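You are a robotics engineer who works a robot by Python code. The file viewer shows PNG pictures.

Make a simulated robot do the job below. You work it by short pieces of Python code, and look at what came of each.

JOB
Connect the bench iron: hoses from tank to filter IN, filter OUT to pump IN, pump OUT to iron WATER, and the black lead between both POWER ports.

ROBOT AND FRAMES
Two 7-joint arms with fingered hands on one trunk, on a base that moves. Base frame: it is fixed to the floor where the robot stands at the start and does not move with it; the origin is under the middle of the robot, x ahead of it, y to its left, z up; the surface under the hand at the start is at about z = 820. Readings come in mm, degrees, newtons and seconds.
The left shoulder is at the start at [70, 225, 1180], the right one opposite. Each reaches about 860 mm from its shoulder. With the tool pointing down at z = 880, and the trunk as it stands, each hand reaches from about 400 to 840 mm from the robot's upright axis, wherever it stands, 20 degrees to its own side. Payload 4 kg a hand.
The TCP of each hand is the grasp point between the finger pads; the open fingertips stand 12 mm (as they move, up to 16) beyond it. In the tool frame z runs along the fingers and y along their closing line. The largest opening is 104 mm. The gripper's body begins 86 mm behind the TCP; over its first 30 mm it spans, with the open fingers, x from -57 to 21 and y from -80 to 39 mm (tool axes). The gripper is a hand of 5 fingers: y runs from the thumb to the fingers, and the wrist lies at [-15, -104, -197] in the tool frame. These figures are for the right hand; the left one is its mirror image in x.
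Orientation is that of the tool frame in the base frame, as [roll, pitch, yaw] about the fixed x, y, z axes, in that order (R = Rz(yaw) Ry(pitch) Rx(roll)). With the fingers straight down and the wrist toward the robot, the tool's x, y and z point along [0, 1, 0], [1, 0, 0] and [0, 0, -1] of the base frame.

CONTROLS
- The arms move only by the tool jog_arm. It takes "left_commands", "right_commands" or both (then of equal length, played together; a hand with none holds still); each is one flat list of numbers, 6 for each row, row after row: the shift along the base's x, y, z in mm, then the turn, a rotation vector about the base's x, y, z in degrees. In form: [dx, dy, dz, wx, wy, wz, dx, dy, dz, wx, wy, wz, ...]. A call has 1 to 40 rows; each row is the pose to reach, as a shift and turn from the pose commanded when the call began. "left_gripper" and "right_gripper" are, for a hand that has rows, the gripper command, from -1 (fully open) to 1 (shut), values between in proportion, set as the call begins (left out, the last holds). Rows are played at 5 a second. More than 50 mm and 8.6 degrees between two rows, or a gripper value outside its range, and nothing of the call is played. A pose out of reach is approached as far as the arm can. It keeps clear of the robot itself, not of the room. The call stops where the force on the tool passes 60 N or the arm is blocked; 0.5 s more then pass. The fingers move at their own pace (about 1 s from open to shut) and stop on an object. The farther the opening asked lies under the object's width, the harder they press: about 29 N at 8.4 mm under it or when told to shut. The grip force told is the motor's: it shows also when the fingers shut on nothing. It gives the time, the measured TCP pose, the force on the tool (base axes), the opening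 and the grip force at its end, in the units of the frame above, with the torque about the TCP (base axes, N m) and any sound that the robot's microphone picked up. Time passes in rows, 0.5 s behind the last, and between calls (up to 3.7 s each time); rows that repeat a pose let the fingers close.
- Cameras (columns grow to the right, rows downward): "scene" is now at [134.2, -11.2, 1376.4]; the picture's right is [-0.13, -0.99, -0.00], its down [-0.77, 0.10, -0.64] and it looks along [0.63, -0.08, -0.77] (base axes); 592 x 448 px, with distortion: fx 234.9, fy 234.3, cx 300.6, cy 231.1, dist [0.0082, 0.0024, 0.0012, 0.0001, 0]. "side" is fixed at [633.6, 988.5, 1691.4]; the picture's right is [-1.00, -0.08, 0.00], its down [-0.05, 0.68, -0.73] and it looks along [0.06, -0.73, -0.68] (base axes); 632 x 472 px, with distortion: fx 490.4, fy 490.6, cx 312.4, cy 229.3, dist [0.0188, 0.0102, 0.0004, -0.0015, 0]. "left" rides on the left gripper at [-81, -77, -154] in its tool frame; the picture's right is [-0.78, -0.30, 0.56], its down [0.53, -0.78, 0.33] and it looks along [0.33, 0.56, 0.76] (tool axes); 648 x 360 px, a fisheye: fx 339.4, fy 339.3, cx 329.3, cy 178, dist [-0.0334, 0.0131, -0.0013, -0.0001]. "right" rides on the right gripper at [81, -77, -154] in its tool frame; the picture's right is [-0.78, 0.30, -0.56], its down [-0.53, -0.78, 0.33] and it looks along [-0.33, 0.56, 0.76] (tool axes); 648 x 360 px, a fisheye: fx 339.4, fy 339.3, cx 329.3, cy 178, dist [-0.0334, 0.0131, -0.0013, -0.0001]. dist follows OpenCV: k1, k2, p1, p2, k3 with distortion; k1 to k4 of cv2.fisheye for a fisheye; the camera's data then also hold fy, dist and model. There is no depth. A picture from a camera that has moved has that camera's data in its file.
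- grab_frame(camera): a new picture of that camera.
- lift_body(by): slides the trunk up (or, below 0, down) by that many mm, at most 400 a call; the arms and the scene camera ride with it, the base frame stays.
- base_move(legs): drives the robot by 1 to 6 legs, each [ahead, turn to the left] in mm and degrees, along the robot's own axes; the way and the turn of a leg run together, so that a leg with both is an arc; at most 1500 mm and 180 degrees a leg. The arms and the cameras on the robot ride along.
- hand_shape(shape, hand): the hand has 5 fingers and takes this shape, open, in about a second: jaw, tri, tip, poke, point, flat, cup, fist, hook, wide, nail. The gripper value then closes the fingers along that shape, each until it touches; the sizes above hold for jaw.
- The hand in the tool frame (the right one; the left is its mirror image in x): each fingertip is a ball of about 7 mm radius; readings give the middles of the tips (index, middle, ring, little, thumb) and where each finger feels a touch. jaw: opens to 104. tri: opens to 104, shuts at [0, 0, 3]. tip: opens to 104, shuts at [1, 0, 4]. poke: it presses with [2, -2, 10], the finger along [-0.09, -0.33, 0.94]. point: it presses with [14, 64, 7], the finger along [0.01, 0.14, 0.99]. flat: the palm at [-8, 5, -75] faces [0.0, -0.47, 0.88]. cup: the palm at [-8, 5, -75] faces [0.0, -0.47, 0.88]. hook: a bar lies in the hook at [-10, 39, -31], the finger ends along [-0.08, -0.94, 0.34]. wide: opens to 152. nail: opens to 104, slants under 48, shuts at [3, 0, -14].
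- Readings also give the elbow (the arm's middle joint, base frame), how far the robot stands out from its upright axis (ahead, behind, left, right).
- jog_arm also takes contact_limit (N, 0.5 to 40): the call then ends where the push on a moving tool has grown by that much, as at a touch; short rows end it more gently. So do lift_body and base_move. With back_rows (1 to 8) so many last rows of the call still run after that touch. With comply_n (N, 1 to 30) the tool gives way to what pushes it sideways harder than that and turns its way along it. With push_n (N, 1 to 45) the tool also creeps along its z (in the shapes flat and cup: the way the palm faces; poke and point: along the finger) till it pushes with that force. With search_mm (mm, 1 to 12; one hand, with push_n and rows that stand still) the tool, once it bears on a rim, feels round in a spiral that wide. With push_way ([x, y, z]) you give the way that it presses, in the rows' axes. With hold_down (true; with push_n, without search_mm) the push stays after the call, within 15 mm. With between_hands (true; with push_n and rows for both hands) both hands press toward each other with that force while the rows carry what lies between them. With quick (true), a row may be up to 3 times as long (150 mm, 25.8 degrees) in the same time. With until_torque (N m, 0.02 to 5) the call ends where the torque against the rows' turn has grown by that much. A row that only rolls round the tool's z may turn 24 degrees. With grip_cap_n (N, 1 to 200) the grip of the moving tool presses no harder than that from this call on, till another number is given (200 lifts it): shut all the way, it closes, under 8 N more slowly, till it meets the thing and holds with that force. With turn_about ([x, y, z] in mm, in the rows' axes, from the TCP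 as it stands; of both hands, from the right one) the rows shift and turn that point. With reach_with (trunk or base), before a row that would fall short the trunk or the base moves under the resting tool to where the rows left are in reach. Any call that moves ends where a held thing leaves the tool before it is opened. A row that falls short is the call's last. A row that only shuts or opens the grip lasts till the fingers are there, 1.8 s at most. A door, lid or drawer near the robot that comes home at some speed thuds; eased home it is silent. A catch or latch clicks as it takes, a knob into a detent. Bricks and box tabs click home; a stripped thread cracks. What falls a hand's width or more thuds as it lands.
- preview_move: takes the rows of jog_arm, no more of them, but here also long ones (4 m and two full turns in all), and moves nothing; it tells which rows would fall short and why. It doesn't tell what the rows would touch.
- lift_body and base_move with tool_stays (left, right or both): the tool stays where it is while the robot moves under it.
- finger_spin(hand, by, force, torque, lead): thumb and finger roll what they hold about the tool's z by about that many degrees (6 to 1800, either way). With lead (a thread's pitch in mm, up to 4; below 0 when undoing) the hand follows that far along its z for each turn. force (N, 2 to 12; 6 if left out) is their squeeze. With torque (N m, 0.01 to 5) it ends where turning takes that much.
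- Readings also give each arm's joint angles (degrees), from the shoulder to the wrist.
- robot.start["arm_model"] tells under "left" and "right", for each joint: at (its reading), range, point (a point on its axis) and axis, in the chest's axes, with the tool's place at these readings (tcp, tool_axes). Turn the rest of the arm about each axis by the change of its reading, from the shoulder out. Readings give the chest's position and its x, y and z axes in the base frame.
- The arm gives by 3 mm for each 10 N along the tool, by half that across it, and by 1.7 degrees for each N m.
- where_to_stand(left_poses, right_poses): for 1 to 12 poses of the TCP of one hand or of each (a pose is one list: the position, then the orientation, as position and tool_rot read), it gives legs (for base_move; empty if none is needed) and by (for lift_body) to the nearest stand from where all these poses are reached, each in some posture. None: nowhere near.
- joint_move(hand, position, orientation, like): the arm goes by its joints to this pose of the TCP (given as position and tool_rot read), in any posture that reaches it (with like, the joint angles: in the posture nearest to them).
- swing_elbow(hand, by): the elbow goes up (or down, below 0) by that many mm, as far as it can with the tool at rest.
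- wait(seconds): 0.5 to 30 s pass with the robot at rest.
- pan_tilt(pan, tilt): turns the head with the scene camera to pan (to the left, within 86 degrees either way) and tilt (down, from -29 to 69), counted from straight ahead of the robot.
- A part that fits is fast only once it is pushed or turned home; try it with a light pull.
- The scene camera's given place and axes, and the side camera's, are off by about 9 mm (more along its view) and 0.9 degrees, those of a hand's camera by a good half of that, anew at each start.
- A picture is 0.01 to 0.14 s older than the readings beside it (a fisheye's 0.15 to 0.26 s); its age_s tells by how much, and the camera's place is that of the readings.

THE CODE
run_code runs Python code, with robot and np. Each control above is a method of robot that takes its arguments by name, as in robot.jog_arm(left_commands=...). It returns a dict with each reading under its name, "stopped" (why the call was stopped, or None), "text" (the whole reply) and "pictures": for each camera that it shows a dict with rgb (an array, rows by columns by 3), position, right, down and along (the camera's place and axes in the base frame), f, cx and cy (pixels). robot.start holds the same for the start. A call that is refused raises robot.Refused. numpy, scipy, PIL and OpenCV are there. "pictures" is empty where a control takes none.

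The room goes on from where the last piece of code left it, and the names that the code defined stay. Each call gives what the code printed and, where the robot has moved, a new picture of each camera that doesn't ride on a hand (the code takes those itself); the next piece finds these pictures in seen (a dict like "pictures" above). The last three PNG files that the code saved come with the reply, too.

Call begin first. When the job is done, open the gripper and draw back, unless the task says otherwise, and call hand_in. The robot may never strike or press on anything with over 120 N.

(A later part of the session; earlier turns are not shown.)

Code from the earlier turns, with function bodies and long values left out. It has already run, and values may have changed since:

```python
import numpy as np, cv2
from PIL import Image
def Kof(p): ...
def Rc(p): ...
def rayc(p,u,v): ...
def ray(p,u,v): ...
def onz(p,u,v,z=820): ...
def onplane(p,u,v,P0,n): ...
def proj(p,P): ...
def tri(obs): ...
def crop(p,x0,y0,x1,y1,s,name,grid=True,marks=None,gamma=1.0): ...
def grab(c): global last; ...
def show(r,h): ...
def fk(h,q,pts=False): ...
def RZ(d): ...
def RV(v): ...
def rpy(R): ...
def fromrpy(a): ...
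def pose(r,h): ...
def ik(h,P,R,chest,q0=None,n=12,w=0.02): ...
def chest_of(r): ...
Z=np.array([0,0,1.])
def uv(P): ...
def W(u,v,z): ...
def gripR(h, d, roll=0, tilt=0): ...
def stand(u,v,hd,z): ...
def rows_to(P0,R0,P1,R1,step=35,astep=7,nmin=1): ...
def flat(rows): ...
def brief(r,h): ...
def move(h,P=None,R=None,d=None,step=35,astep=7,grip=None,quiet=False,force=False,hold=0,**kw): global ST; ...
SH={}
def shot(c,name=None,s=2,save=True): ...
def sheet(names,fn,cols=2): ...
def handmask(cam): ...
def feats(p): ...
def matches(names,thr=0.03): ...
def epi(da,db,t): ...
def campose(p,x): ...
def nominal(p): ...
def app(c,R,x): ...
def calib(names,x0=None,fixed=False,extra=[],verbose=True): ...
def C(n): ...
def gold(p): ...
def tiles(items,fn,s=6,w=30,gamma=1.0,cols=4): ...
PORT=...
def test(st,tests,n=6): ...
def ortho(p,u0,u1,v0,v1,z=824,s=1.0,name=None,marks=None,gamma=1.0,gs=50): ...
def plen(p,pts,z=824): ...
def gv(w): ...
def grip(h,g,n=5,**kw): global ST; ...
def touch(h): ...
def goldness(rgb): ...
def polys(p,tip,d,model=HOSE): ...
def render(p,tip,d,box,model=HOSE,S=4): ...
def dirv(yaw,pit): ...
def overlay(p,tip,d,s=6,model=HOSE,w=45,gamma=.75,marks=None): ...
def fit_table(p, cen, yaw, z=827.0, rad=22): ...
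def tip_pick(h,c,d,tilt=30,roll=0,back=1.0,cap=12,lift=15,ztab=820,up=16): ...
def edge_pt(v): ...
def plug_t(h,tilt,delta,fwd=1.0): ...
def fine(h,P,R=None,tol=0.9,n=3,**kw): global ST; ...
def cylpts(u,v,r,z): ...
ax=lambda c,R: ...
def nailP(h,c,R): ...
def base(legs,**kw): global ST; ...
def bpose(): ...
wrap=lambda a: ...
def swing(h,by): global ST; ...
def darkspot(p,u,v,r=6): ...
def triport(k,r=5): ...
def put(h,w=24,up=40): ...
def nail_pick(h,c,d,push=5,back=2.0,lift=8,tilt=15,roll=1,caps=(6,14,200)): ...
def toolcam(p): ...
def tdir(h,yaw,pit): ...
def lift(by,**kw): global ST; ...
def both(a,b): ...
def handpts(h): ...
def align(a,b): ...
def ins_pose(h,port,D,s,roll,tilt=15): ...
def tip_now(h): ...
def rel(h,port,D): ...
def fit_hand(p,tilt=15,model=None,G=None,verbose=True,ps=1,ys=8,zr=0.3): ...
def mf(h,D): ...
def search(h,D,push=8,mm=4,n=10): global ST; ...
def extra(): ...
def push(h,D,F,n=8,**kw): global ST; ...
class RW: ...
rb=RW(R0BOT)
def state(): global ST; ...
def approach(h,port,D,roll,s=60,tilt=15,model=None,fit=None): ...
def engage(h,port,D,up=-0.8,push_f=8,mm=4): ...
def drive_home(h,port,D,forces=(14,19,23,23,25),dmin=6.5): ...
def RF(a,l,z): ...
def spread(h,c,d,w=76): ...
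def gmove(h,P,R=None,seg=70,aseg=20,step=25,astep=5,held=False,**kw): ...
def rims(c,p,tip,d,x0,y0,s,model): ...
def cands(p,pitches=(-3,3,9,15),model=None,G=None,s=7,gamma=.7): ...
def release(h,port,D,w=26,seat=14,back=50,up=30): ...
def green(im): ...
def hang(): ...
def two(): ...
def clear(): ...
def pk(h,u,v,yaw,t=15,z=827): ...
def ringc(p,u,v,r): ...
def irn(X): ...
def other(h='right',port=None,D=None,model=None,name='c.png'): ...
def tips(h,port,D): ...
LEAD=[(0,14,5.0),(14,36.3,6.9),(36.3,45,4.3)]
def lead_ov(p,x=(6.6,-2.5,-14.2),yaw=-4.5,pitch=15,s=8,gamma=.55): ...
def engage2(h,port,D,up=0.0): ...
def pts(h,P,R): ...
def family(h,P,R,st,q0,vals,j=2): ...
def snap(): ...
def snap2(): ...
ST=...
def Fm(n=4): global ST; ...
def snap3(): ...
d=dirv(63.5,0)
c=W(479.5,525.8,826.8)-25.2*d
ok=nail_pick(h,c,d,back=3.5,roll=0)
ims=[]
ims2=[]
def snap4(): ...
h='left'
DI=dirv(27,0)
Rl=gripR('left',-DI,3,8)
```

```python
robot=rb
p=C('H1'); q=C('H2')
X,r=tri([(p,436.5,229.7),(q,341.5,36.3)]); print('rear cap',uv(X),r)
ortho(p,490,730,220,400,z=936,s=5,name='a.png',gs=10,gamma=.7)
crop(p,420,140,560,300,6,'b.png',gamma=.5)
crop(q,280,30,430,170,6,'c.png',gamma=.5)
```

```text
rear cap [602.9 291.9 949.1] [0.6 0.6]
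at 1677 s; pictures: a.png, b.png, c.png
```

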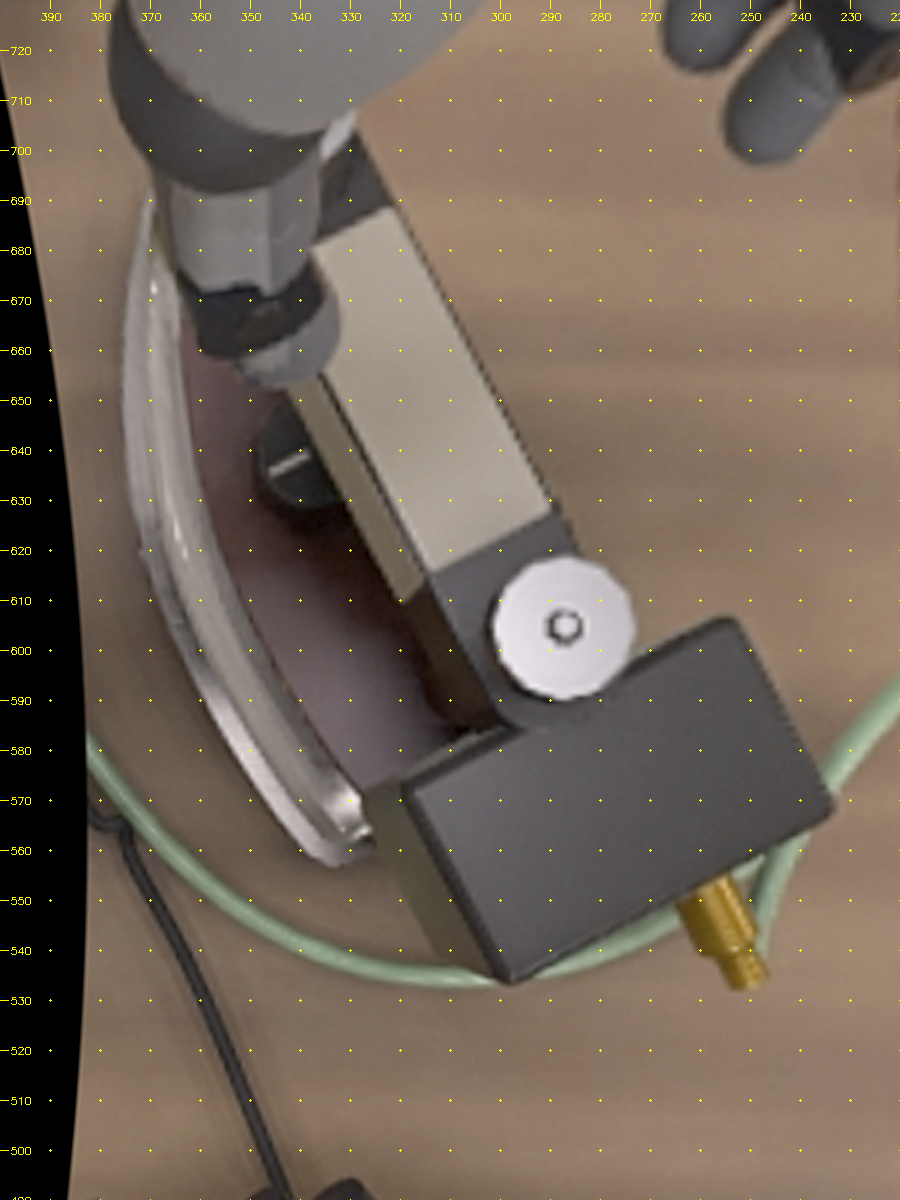

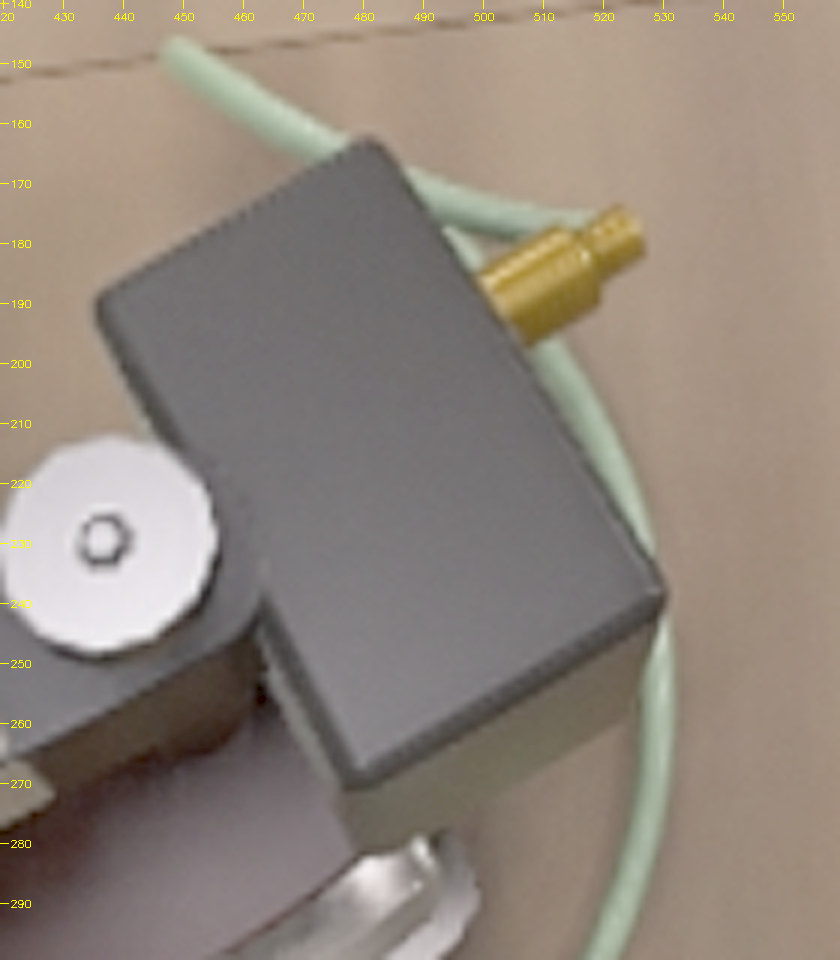

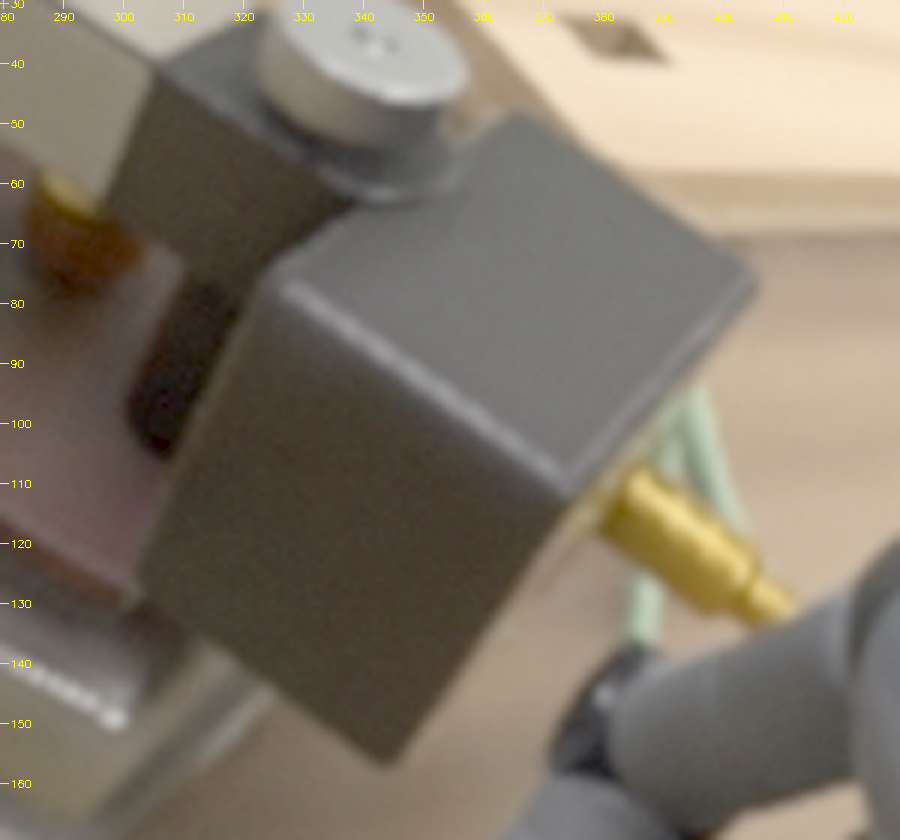

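```python
robot=rb
h='left'
DI=dirv(27.2,0); VI=np.cross(Z,DI)
Rl=gripR('left',-DI,3,8); Pl=W(652,317.5,928)-5*DI
move(h,Pl+[0,0,40],Rl,step=15,hold=1); fine(h,Pl+[0,0,40],Rl)
i1=crop(shot(h,'H3',save=False),200,100,560,340,2,None,gamma=.7)
move(h,Pl,Rl,step=5,contact_limit=4); touch(h)
i2=crop(shot(h,'H4',save=False),200,100,560,340,2,None,gamma=.7)
Image.fromarray(np.hstack([i1,i2])).save('a.png'); shot('right','H5',s=2)
P,R=pose(ST,h); print([uv(P+R@np.array(t)).tolist() for t in ST['left_fingertips']])
```

```text
left uvz [648.3 315.5 967.5] rpy [177.    8.3  12.2] F(uvz) [ 0.9  0.1 -0.1] w 56.4 gf 0.0 elb [ 406.  629. 1073.] q [34, 12, -37, 88, 50, -73, -17] chest z 1331.3 stop None
  fine 2 err [ 0.3 -2.3  1.5]
left uvz [647.6 317.7 929. ] rpy [176.6   7.8  12.2] F(uvz) [ 0.5 -0.3 -0.3] w 56.4 gf 0.1 elb [ 396.  633. 1064.] q [32, 12, -38, 84, 50, -68, -21] chest z 1331.3 stop None
  tips [-5.5, 35.1, 4.1] [0.0, -36.1, 3.9] touch None
[[658.8912989963279, 283.4451996499328, 927.8539133581426], [672.5452407129538, 290.75642762530845, 925.2051738294113], [689.0193384666628, 297.25107129561945, 925.7186977304448], [703.0342096309108, 304.55645600523144, 937.1919161321878], [631.2164438921164, 349.1067474842912, 923.1217329983951]]
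at 1685 s; pictures: scene, side, a.png, H5.png
```

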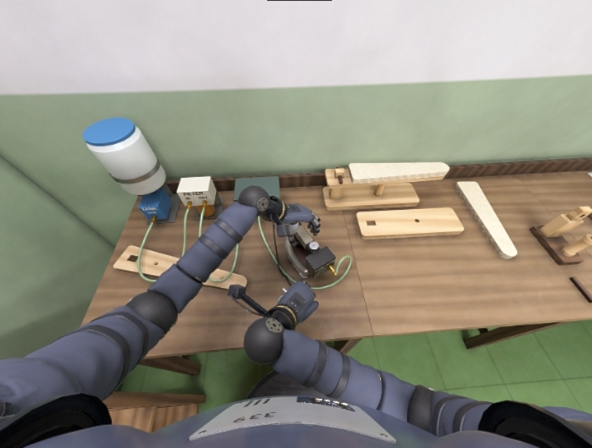

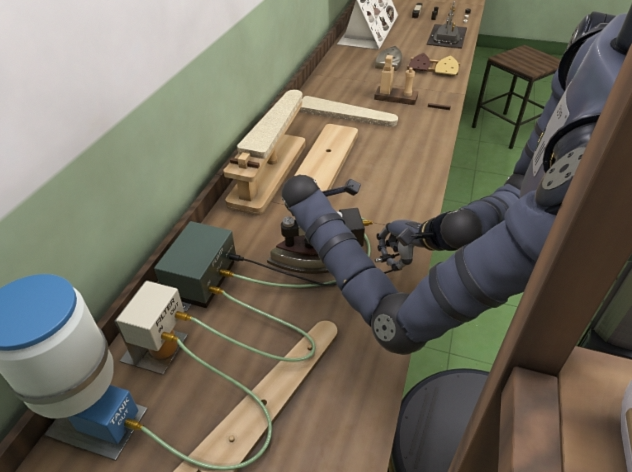

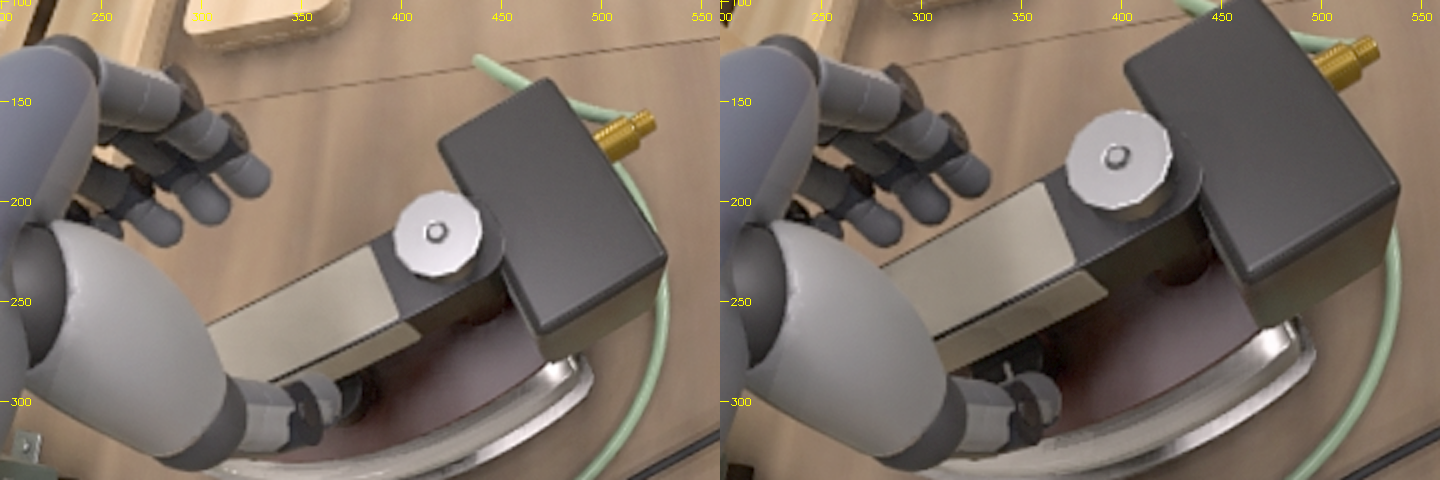

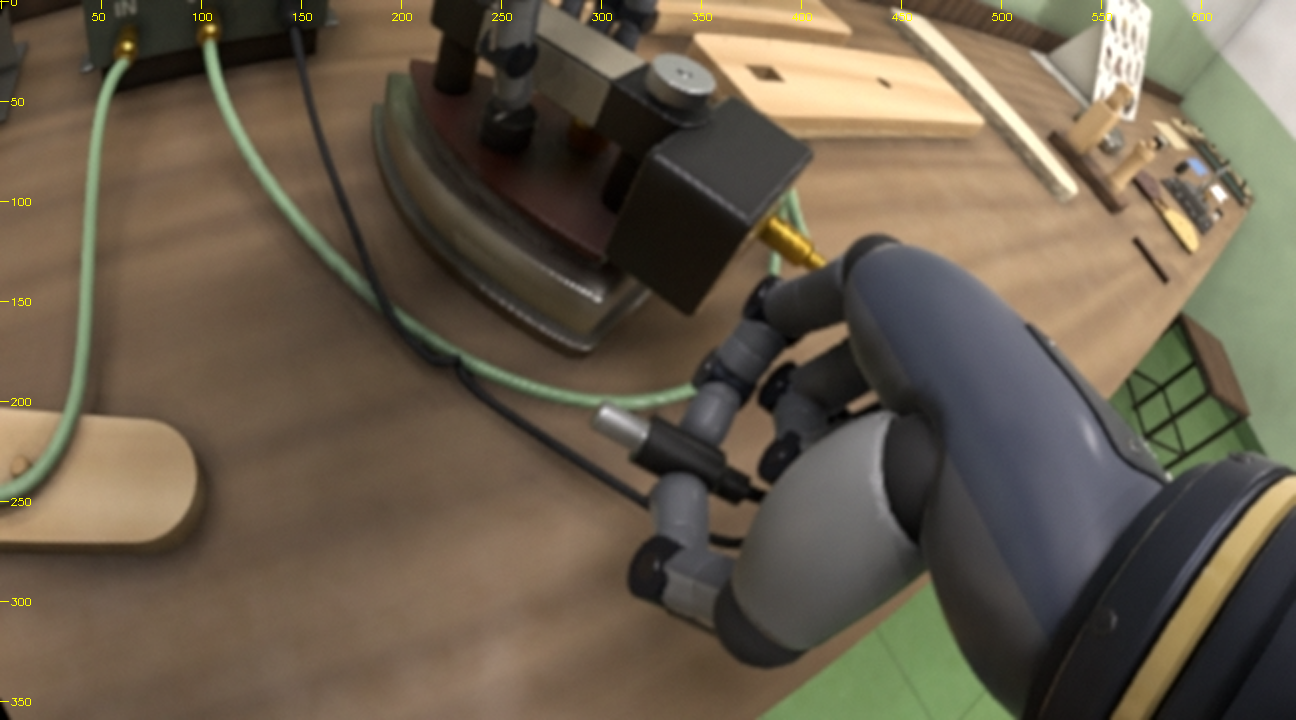

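```python
robot=rb
h='left'
move(h,d=-1.0*VI,step=2,hold=1)
for cp,n in ((8,10),(25,5),(200,5)):
    grip(h,1,n=n,grip_cap_n=cp); print('   right w,gf',ST['right_gripper_width'],ST['right_finger_force'],'torque',ST['left_contact_torque'] if 'left_contact_torque' in ST else None)
i1=crop(shot(h,'H6',save=False),200,80,560,340,3,'a.png',gamma=.7)
print([k for k in ST.keys()])
```

```text
left uvz [648.2 316.6 927.5] rpy [176.6   7.8  12.2] F(uvz) [-0.1  0.3 -0.2] w 56.4 gf 0.1 elb [ 396.  633. 1064.] q [32, 12, -38, 84, 50, -68, -21] chest z 1331.3 stop None
left uvz [649.8 316.  927.4] rpy [176.6   7.7  11.9] F(uvz) [ 1.  -3.   1.1] w 24.9 gf 8.1 elb [ 396.  633. 1064.] q [32, 12, -38, 84, 50, -68, -21] chest z 1330.5 stop None
  tips [[-5.7, 18.0, 3.9], [10.4, 17.5, 3.9]] [0.1, -21.8, 3.4] touch [[-6.0, 12.7, 3.6], [10.8, 13.0, 3.7], [28.4, 12.9, -0.1], [42.0, 12.8, -12.5], [0.1, -17.0, 3.1]]
   right w,gf 7.4 12.9 torque None
left uvz [649.4 316.2 927.5] rpy [176.6   7.9  11.7] F(uvz) [ 0.1 -3.5  1.2] w 20.3 gf 25.0 elb [ 396.  633. 1064.] q [32, 12, -38, 84, 50, -68, -22] chest z 1330.5 stop None
  tips [[-4.5, 18.4, 3.8], [11.1, 17.6, 4.5]] [-0.4, -21.3, 2.6] touch [[-5.4, 13.0, 3.6], [10.7, 13.0, 4.1], [27.7, 13.3, -0.5], [42.2, 14.2, -12.5], [-0.1, -16.0, 2.9]]
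   right w,gf 7.4 13.5 torque None
left uvz [649.9 316.3 927.6] rpy [176.7   7.9  11.9] F(uvz) [ 0.5 -2.8  1.5] w 18.9 gf 29.0 elb [ 396.  633. 1064.] q [32, 12, -38, 84, 50, -68, -21] chest z 1330.5 stop None
  tips [[-6.1, 17.9, 4.0], [9.5, 17.4, 3.7]] [-1.3, -20.9, 2.8] touch [[-5.8, 14.4, 4.2], [9.8, 13.0, 3.8], [27.3, 12.6, 0.1], [42.3, 14.2, -11.4], [-0.2, -15.7, 2.7]]
   right w,gf 7.4 13.1 torque None
['stopped', 'text', 'clock', 'left_position', 'left_tool_rot', 'left_contact_force', 'left_mean force', 'left_ft_torque', 'left_gripper_width', 'left_finger_force', 'left_shape', 'left_fingertips', 'left_touch', 'left_joint angles', 'left_elbow', 'right_position', 'right_tool_rot', 'right_contact_force', 'right_mean force', 'right_ft_torque', 'right_gripper_width', 'right_finger_force', 'right_shape', 'right_fingertips', 'right_touch', 'right_joint angles', 'right_elbow', 'trunk travel left (down, up)', 'robot x, y, heading', 'stands out', 'chest position', 'chest axes', 'head pan, tilt', 'pictures']
at 1691 s; pictures: scene, side, a.png
```

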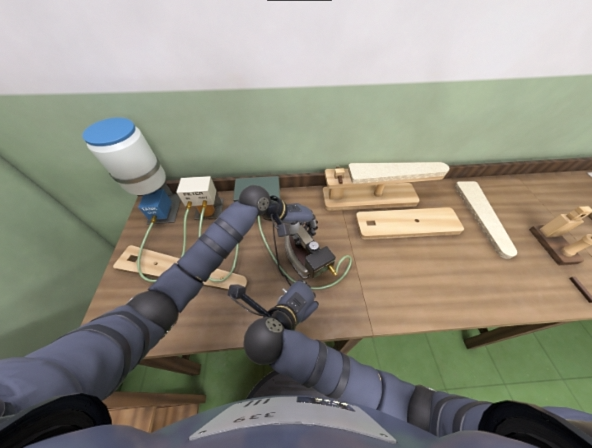

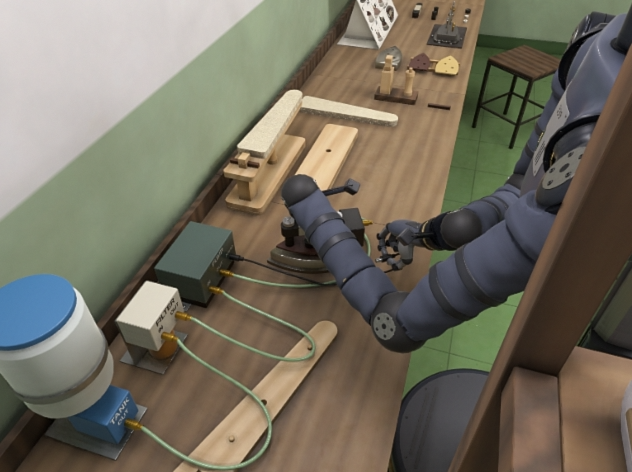

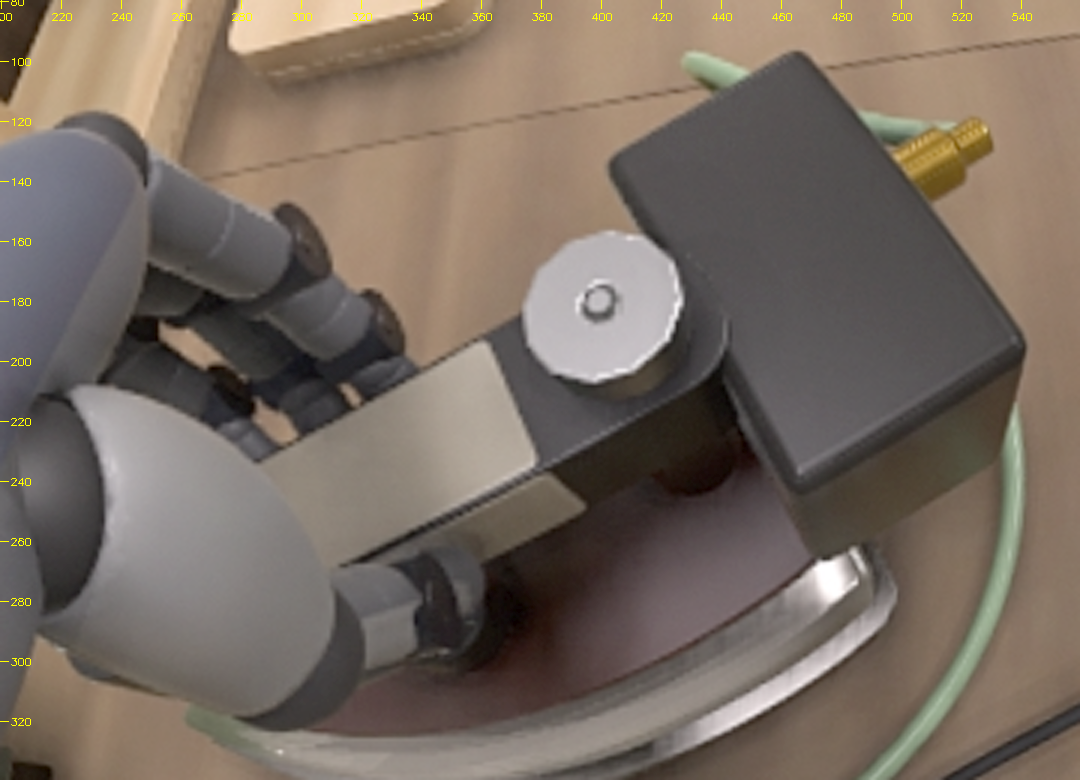

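```python
robot=rb
h='left'
for k in range(2):
    P,R=pose(ST,h)
    move(h,P+W(15.5,10.3,0.3),RZ(-1.5)@R,step=2,hold=2,contact_limit=16); touch(h)
    print('   torque',ST['left_ft_torque'])
    if ST['stopped']: break
p=shot('left','H7',save=False); q=shot('right','H8',s=2)
ortho(C(p),510,750,230,420,z=936,s=5,name='a.png',gs=10,gamma=.7)
print('rear cap',uv(onz(C(p),399,180,949.5)))
crop(p,200,80,560,340,3,'b.png',gamma=.7)
```

```text
left uvz [658.2 324.6 928.6] rpy [176.9   8.3  10.3] F(uvz) [-4.5 -4.3 -1.9] w 18.9 gf 29.6 elb [ 405.  634. 1070.] q [34, 12, -38, 81, 53, -68, -25] chest z 1331.0 stop None
  off by 7.5
  tips [-3.7, 18.1, 4.3] [-1.7, -20.9, 3.7] touch [[-3.2, 14.1, 4.0], [10.2, 12.8, 4.4], [26.6, 11.8, -0.6], [41.1, 10.0, -13.3], [-1.5, -16.1, 2.8]]
   torque [-0.03, 0.02, -0.05]
left uvz [676.  334.8 927.5] rpy [177.1   8.    9. ] F(uvz) [-4.5 -4.   0. ] w 18.2 gf 29.0 elb [ 414.  633. 1077.] q [36, 12, -37, 76, 56, -69, -30] chest z 1331.0 stop None
  tips [-3.7, 18.1, 4.3] [-1.2, -20.4, 3.3] touch [[-5.0, 14.7, 4.6], [10.5, 13.0, 3.9], [27.3, 11.0, 0.1], [39.6, 10.7, -11.7], [-1.1, -15.1, 3.3]]
   torque [0.01, 0.06, 0.07]
rear cap [629.2 312.1 949.5]
at 1698 s; pictures: scene, side, H8.png, a.png, b.png
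```

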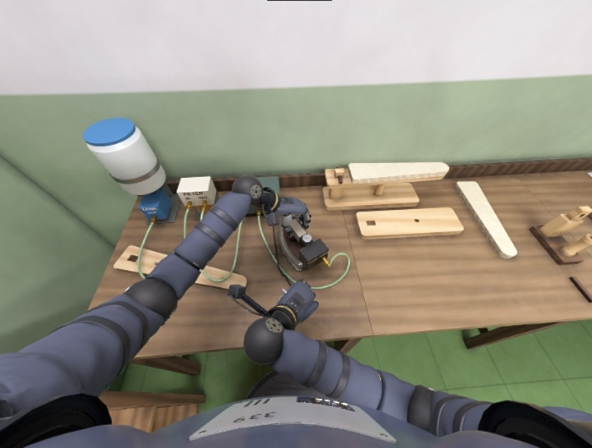

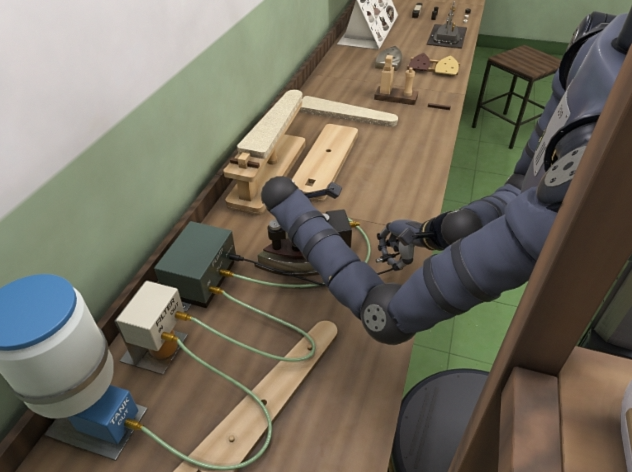

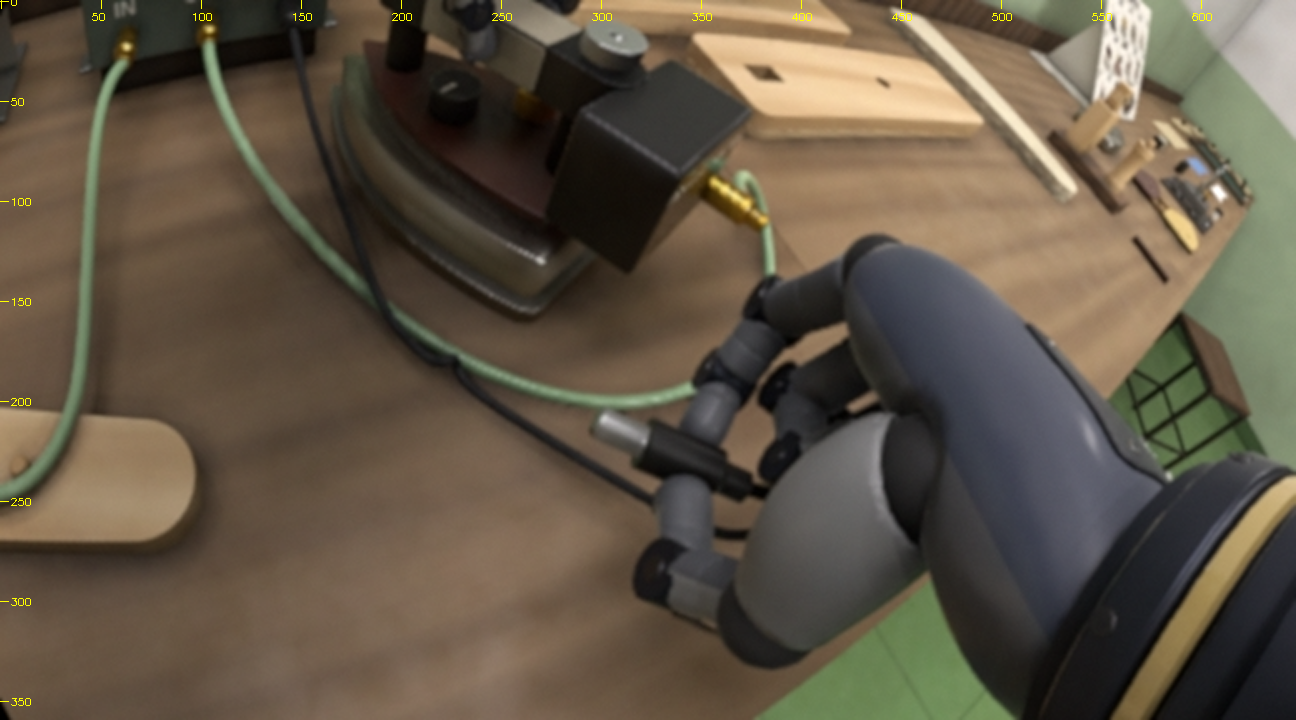

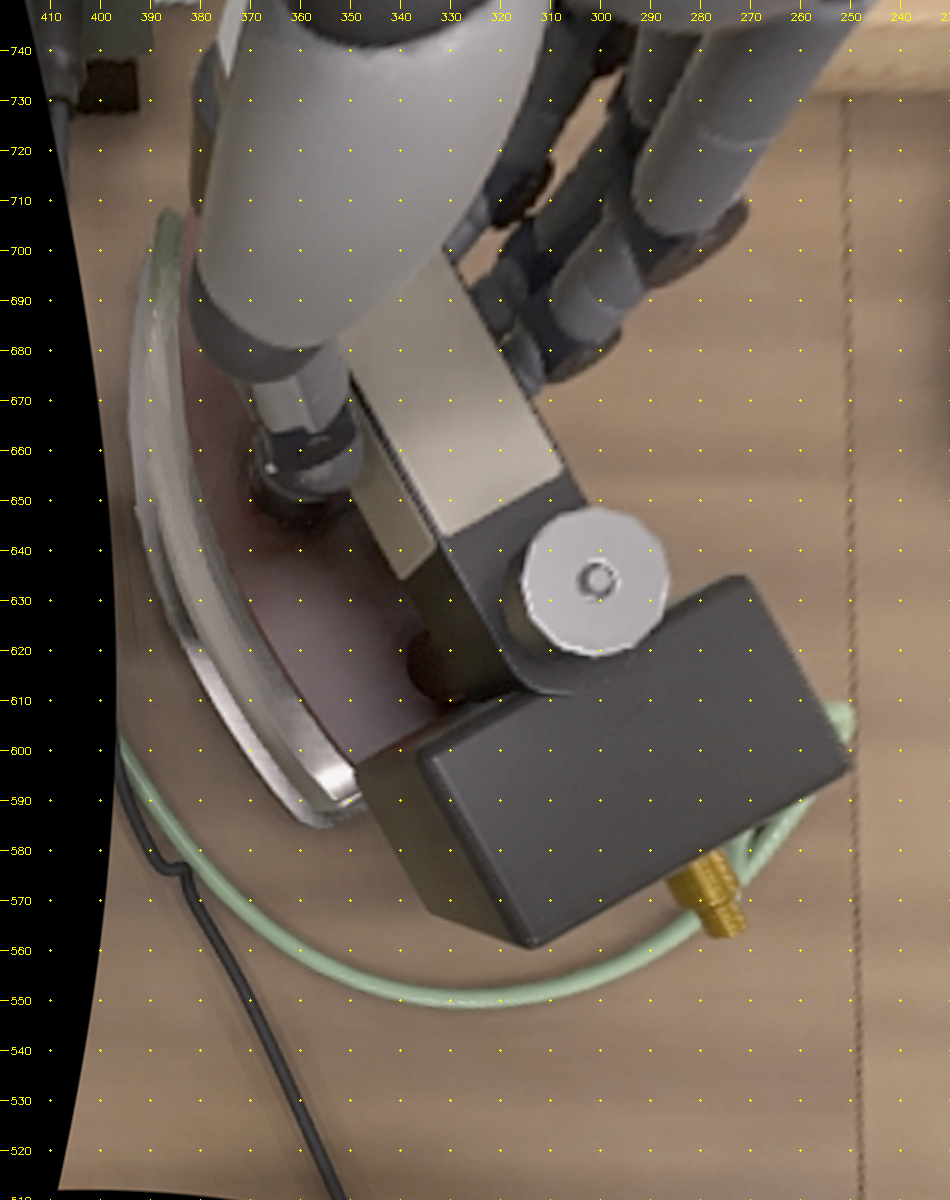

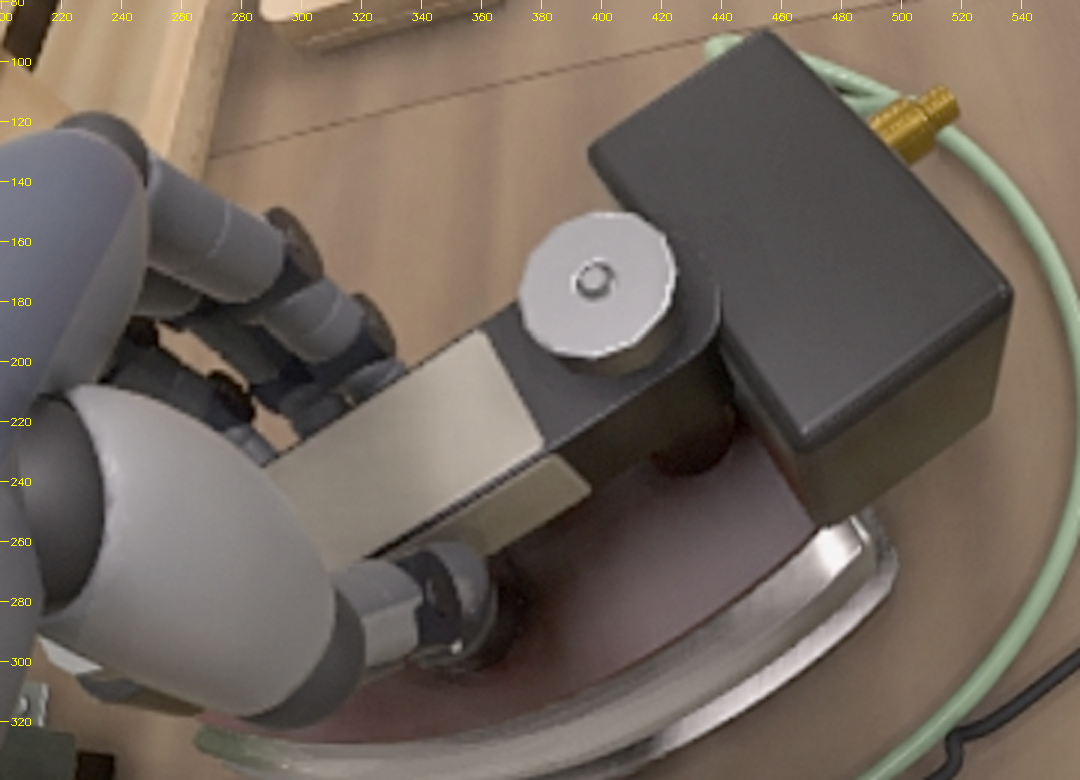

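```python
robot=rb
DI=dirv(28.4,0); VI=np.cross(Z,DI)
move('left',d=-DI*2.5,step=1,hold=3)
h='right'
gmove(h,W(475,315,910),gripR(h,dirv(35,0),-3,25),step=6,astep=3,held=True)
gmove(h,W(495,270,900),gripR(h,DI,3,38),step=6,astep=3,held=True)
clear()
q=shot('right','P1',s=2); p=shot('left','P1l',s=2)
```

```text
left uvz [675.8 334.8 927.4] rpy [177.    7.9   9.4] F(uvz) [-0.9 -3.1 -0.9] w 18.5 gf 28.6 elb [ 415.  636. 1077.] q [36, 12, -37, 77, 56, -68, -29] chest z 1331.0 stop None
right uvz [473.6 315.3 908.8] rpy [176.7 -24.9  21.6] F(uvz) [-0.5 -0.3 -1.1] w 7.4 gf 12.5 elb [ 181.   88. 1003.] q [1, 12, -63, 117, -40, -100, 112] chest z 1330.7 stop None
right uvz [496.3 270.1 900.5] rpy [-176.1  -37.9   11.7] F(uvz) [ 0.2  0.4 -1.1] w 7.4 gf 13.7 elb [ 151.   42. 1016.] q [-4, 21, -56, 120, -38, -86, 127] chest z 1330.7 stop None
  right wrist [ 333.6  290.5 1052. ] left cam to right forearm 272 left wrist to it 376
at 1705 s; pictures: scene, side, P1.png, P1l.png
```

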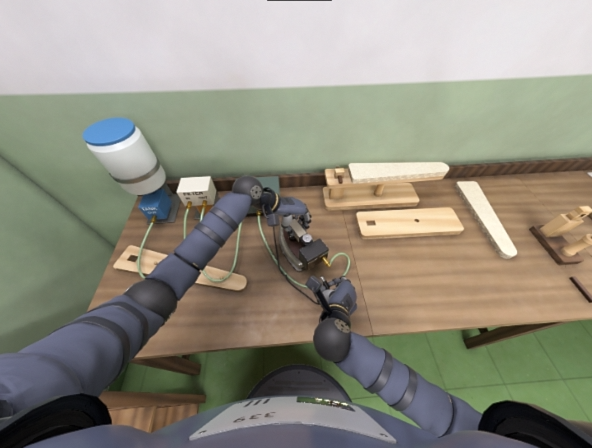

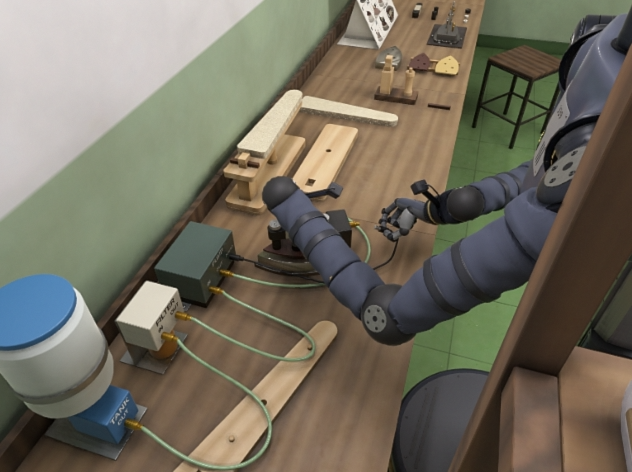

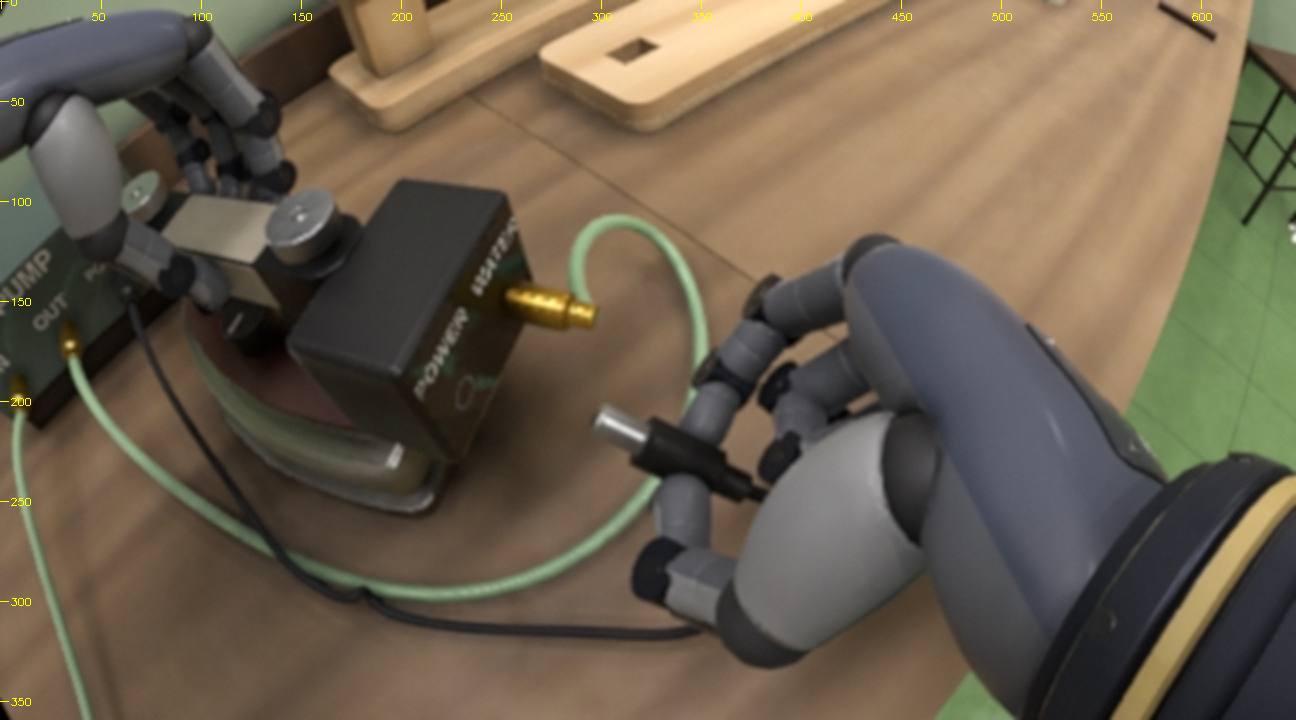

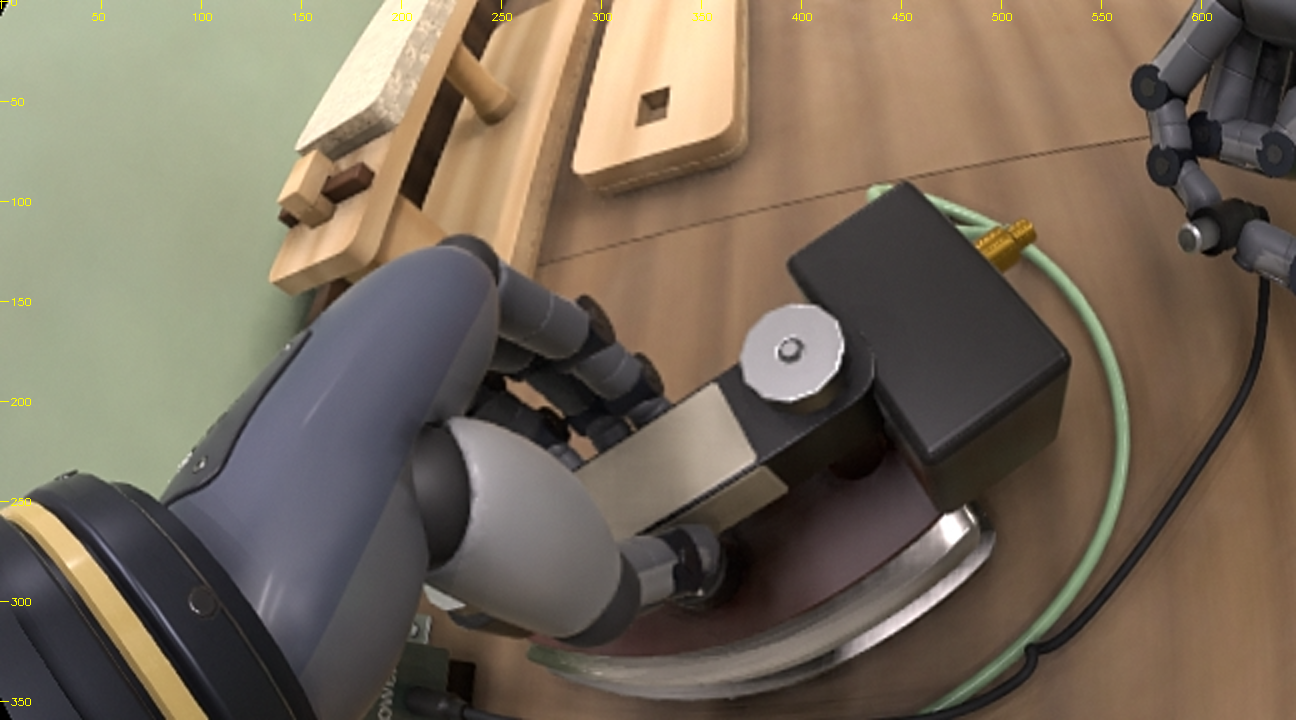

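```python
robot=rb
move('left',d=-DI*2.5+W(0,-1.0,0),step=1,hold=3)
h='right'
shot('right','P1',save=False); shot('left','P1l',save=False)
gmove(h,W(500,255,900),gripR(h,DI,20,40),step=6,astep=3,held=True); shot('right','P2',save=False)
gmove(h,W(500,270,885),gripR(h,DI,-2,42),step=6,astep=3,held=True); shot('right','P3',save=False)
gmove(h,W(500,280,890),gripR(h,DI,-22,38),step=6,astep=3,held=True); shot('right','P4',save=False)
G=W(568,299,897.2); a=[]
for n in ('P1','P2','P3','P4'):
    q=C(n); c0=proj(q,G)[0]; print(n,c0)
    a.append(crop(q,c0[0]-20,c0[1]-20,c0[0]+20,c0[1]+20,9,None,gamma=.5,marks=[c0])[:351,:351])
Image.fromarray(np.hstack(a)).save('a.png')
```

```text
left uvz [672.9 333.8 928.9] rpy [177.1   7.7   9.2] F(uvz) [-2.1 -2.3  0.5] w 18.9 gf 29.2 elb [ 415.  636. 1077.] q [36, 12, -37, 77, 56, -69, -29] chest z 1330.7 stop None
right uvz [500.7 255.4 899.6] rpy [-154.6  -37.2   -2.2] F(uvz) [-0.2 -0.6 -0.1] w 7.4 gf 12.7 elb [ 148.    9. 1030.] q [-5, 27, -46, 124, -16, -78, 130] chest z 1329.7 stop None
right uvz [501.3 268.  885.8] rpy [177.5 -42.1  15.5] F(uvz) [ 0.2 -0.5  0.1] w 7.4 gf 12.7 elb [ 140.   41. 1015.] q [-5, 21, -57, 115, -47, -81, 133] chest z 1329.5 stop None
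right uvz [499.  282.6 891.3] rpy [152.8 -34.9  30.3] F(uvz) [-0.2  0.   0.4] w 7.4 gf 12.9 elb [ 159.   81. 1006.] q [-3, 14, -65, 104, -66, -91, 128] chest z 1329.6 stop None
P1 [230.1 195.3]
P2 [218.4 215.9]
P3 [226.5 193.8]
P4 [246.6 185.6]
at 1716 s; pictures: scene, side, a.png
```

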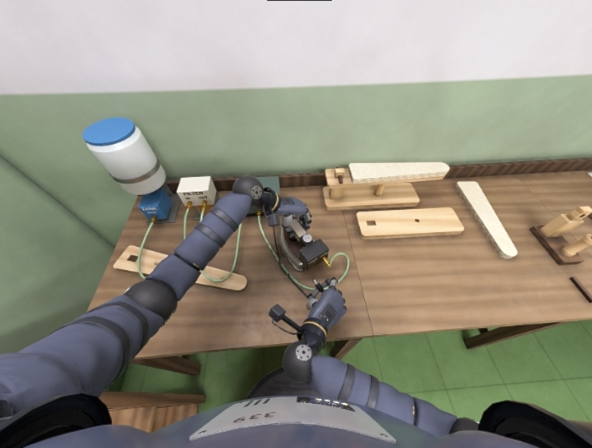

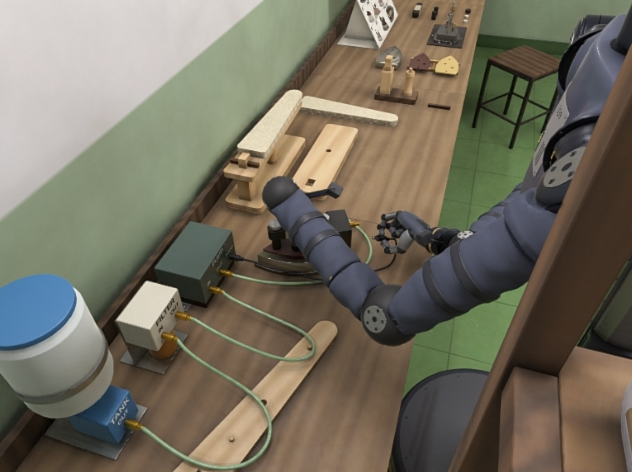

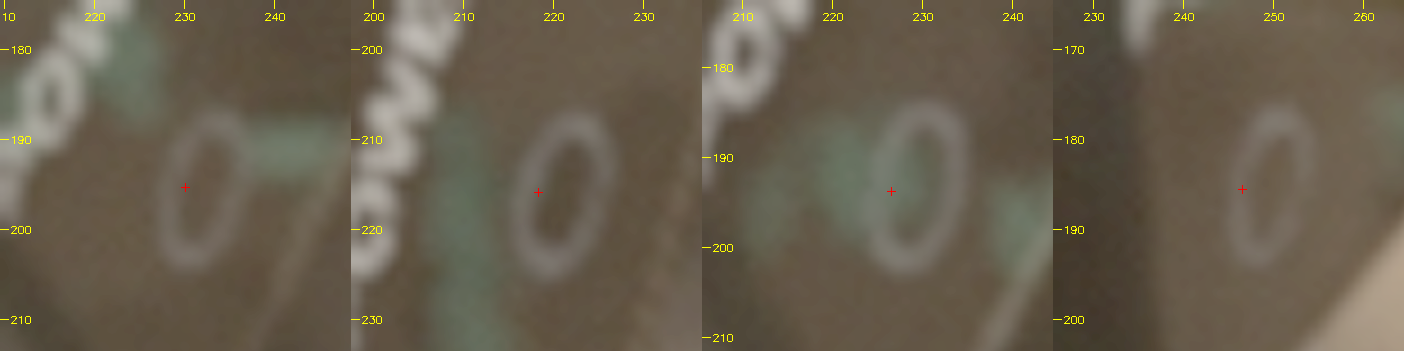

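```python
robot=rb
obs=[(C('P1'),231.9,195.7),(C('P2'),220.9,216.3),(C('P3'),229.4,193.3),(C('P4'),249.3,185.1)]
X,r=tri(obs); print('port',uv(X),r)
for o in obs: print(uv(onz(*o,z=897.2)))
a=[ortho(C(n),545,645,240,350,z=927,s=5,gs=10,gamma=.6) for n in ('P1l','P2','P4')]
Image.fromarray(np.hstack(a)).save('a.png')
```

```text
port [566.1 297.9 898. ] [0.5 0.3 0.3 0.1]
[566.9 298.3 897.2]
[566.4 297.9 897.2]
[566.9 297.4 897.2]
[567.4 297.2 897.2]
at 1716 s; pictures: a.png
```

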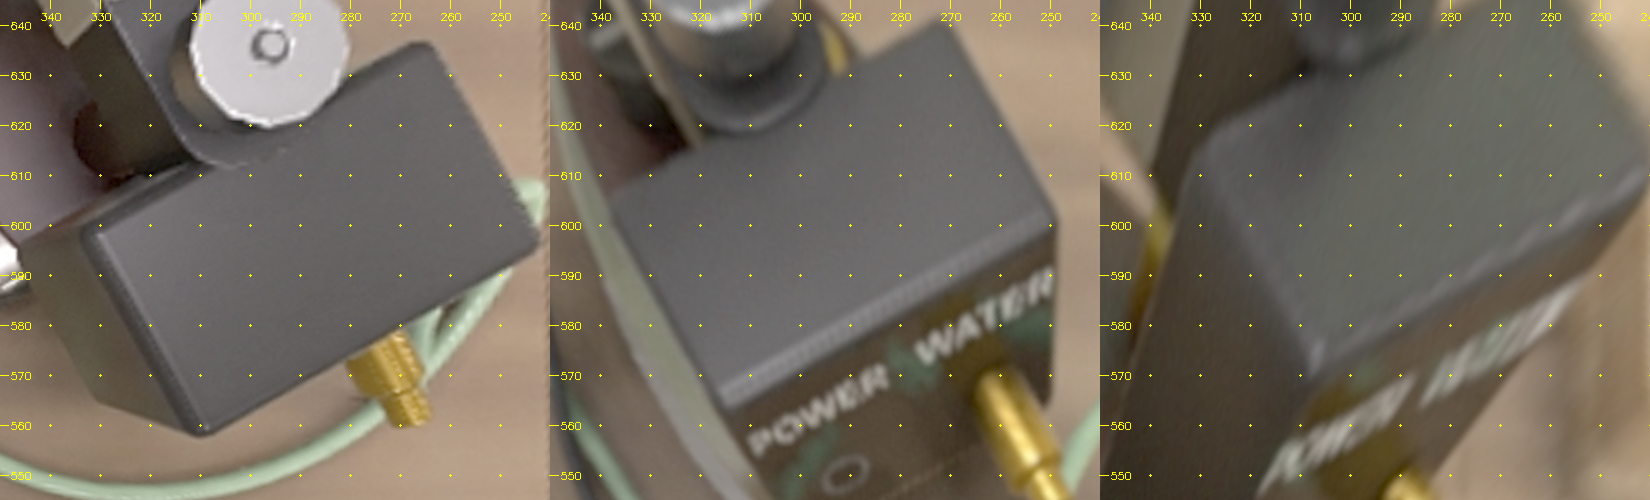

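```python
robot=rb
h='right'
DI=dirv(29.2,0); VI=np.cross(Z,DI); port=W(566.5,297.8,897.6); PORT['ipw']=port
lead_ov(SH['P4'],x=(7.3,-1.7,-14.0),yaw=0,pitch=14)
P,R=ins_pose(h,port,DI,32,-20)
gmove(h,P,R,step=6,astep=3,held=True); fine(h,P,R); clear(); touch(h)
p=shot(h,'Q1',save=False)
i1=lead_ov(p,x=(7.3,-1.7,-14.0),yaw=0,pitch=14)
other(h,model=LEAD,name='c.png'); i2=np.array(Image.open('c.png'))
Image.fromarray(np.hstack([i1,i2])).save('a.png')
crop(p,0,0,700,500,2,'b.png'); shot('left','Q1l',s=2)
```

```text
tip [31.8 -1.7 -7.9]
right uvz [516.4 263.7 884.2] rpy [159.7 -13.3  19.8] F(uvz) [ 0.1  0.4 -0.7] w 7.6 gf 13.4 elb [195. 127. 999.] q [3, 5, -57, 101, -54, -103, 104] chest z 1329.6 stop None
  fine 2 err [ 1.6  1.3 -1.5]
  right wrist [ 385.6  374.5 1023.4] left cam to right forearm 210 left wrist to it 305
  tips [3.8, 9.4, -13.2] [2.8, -14.0, -13.9] touch [[3.9, 5.6, -14.3], None, None, None, [2.7, -8.8, -14.0]]
tip [31.8 -1.7 -7.9]
at 1722 s; pictures: scene, side, a.png, b.png, Q1l.png
```

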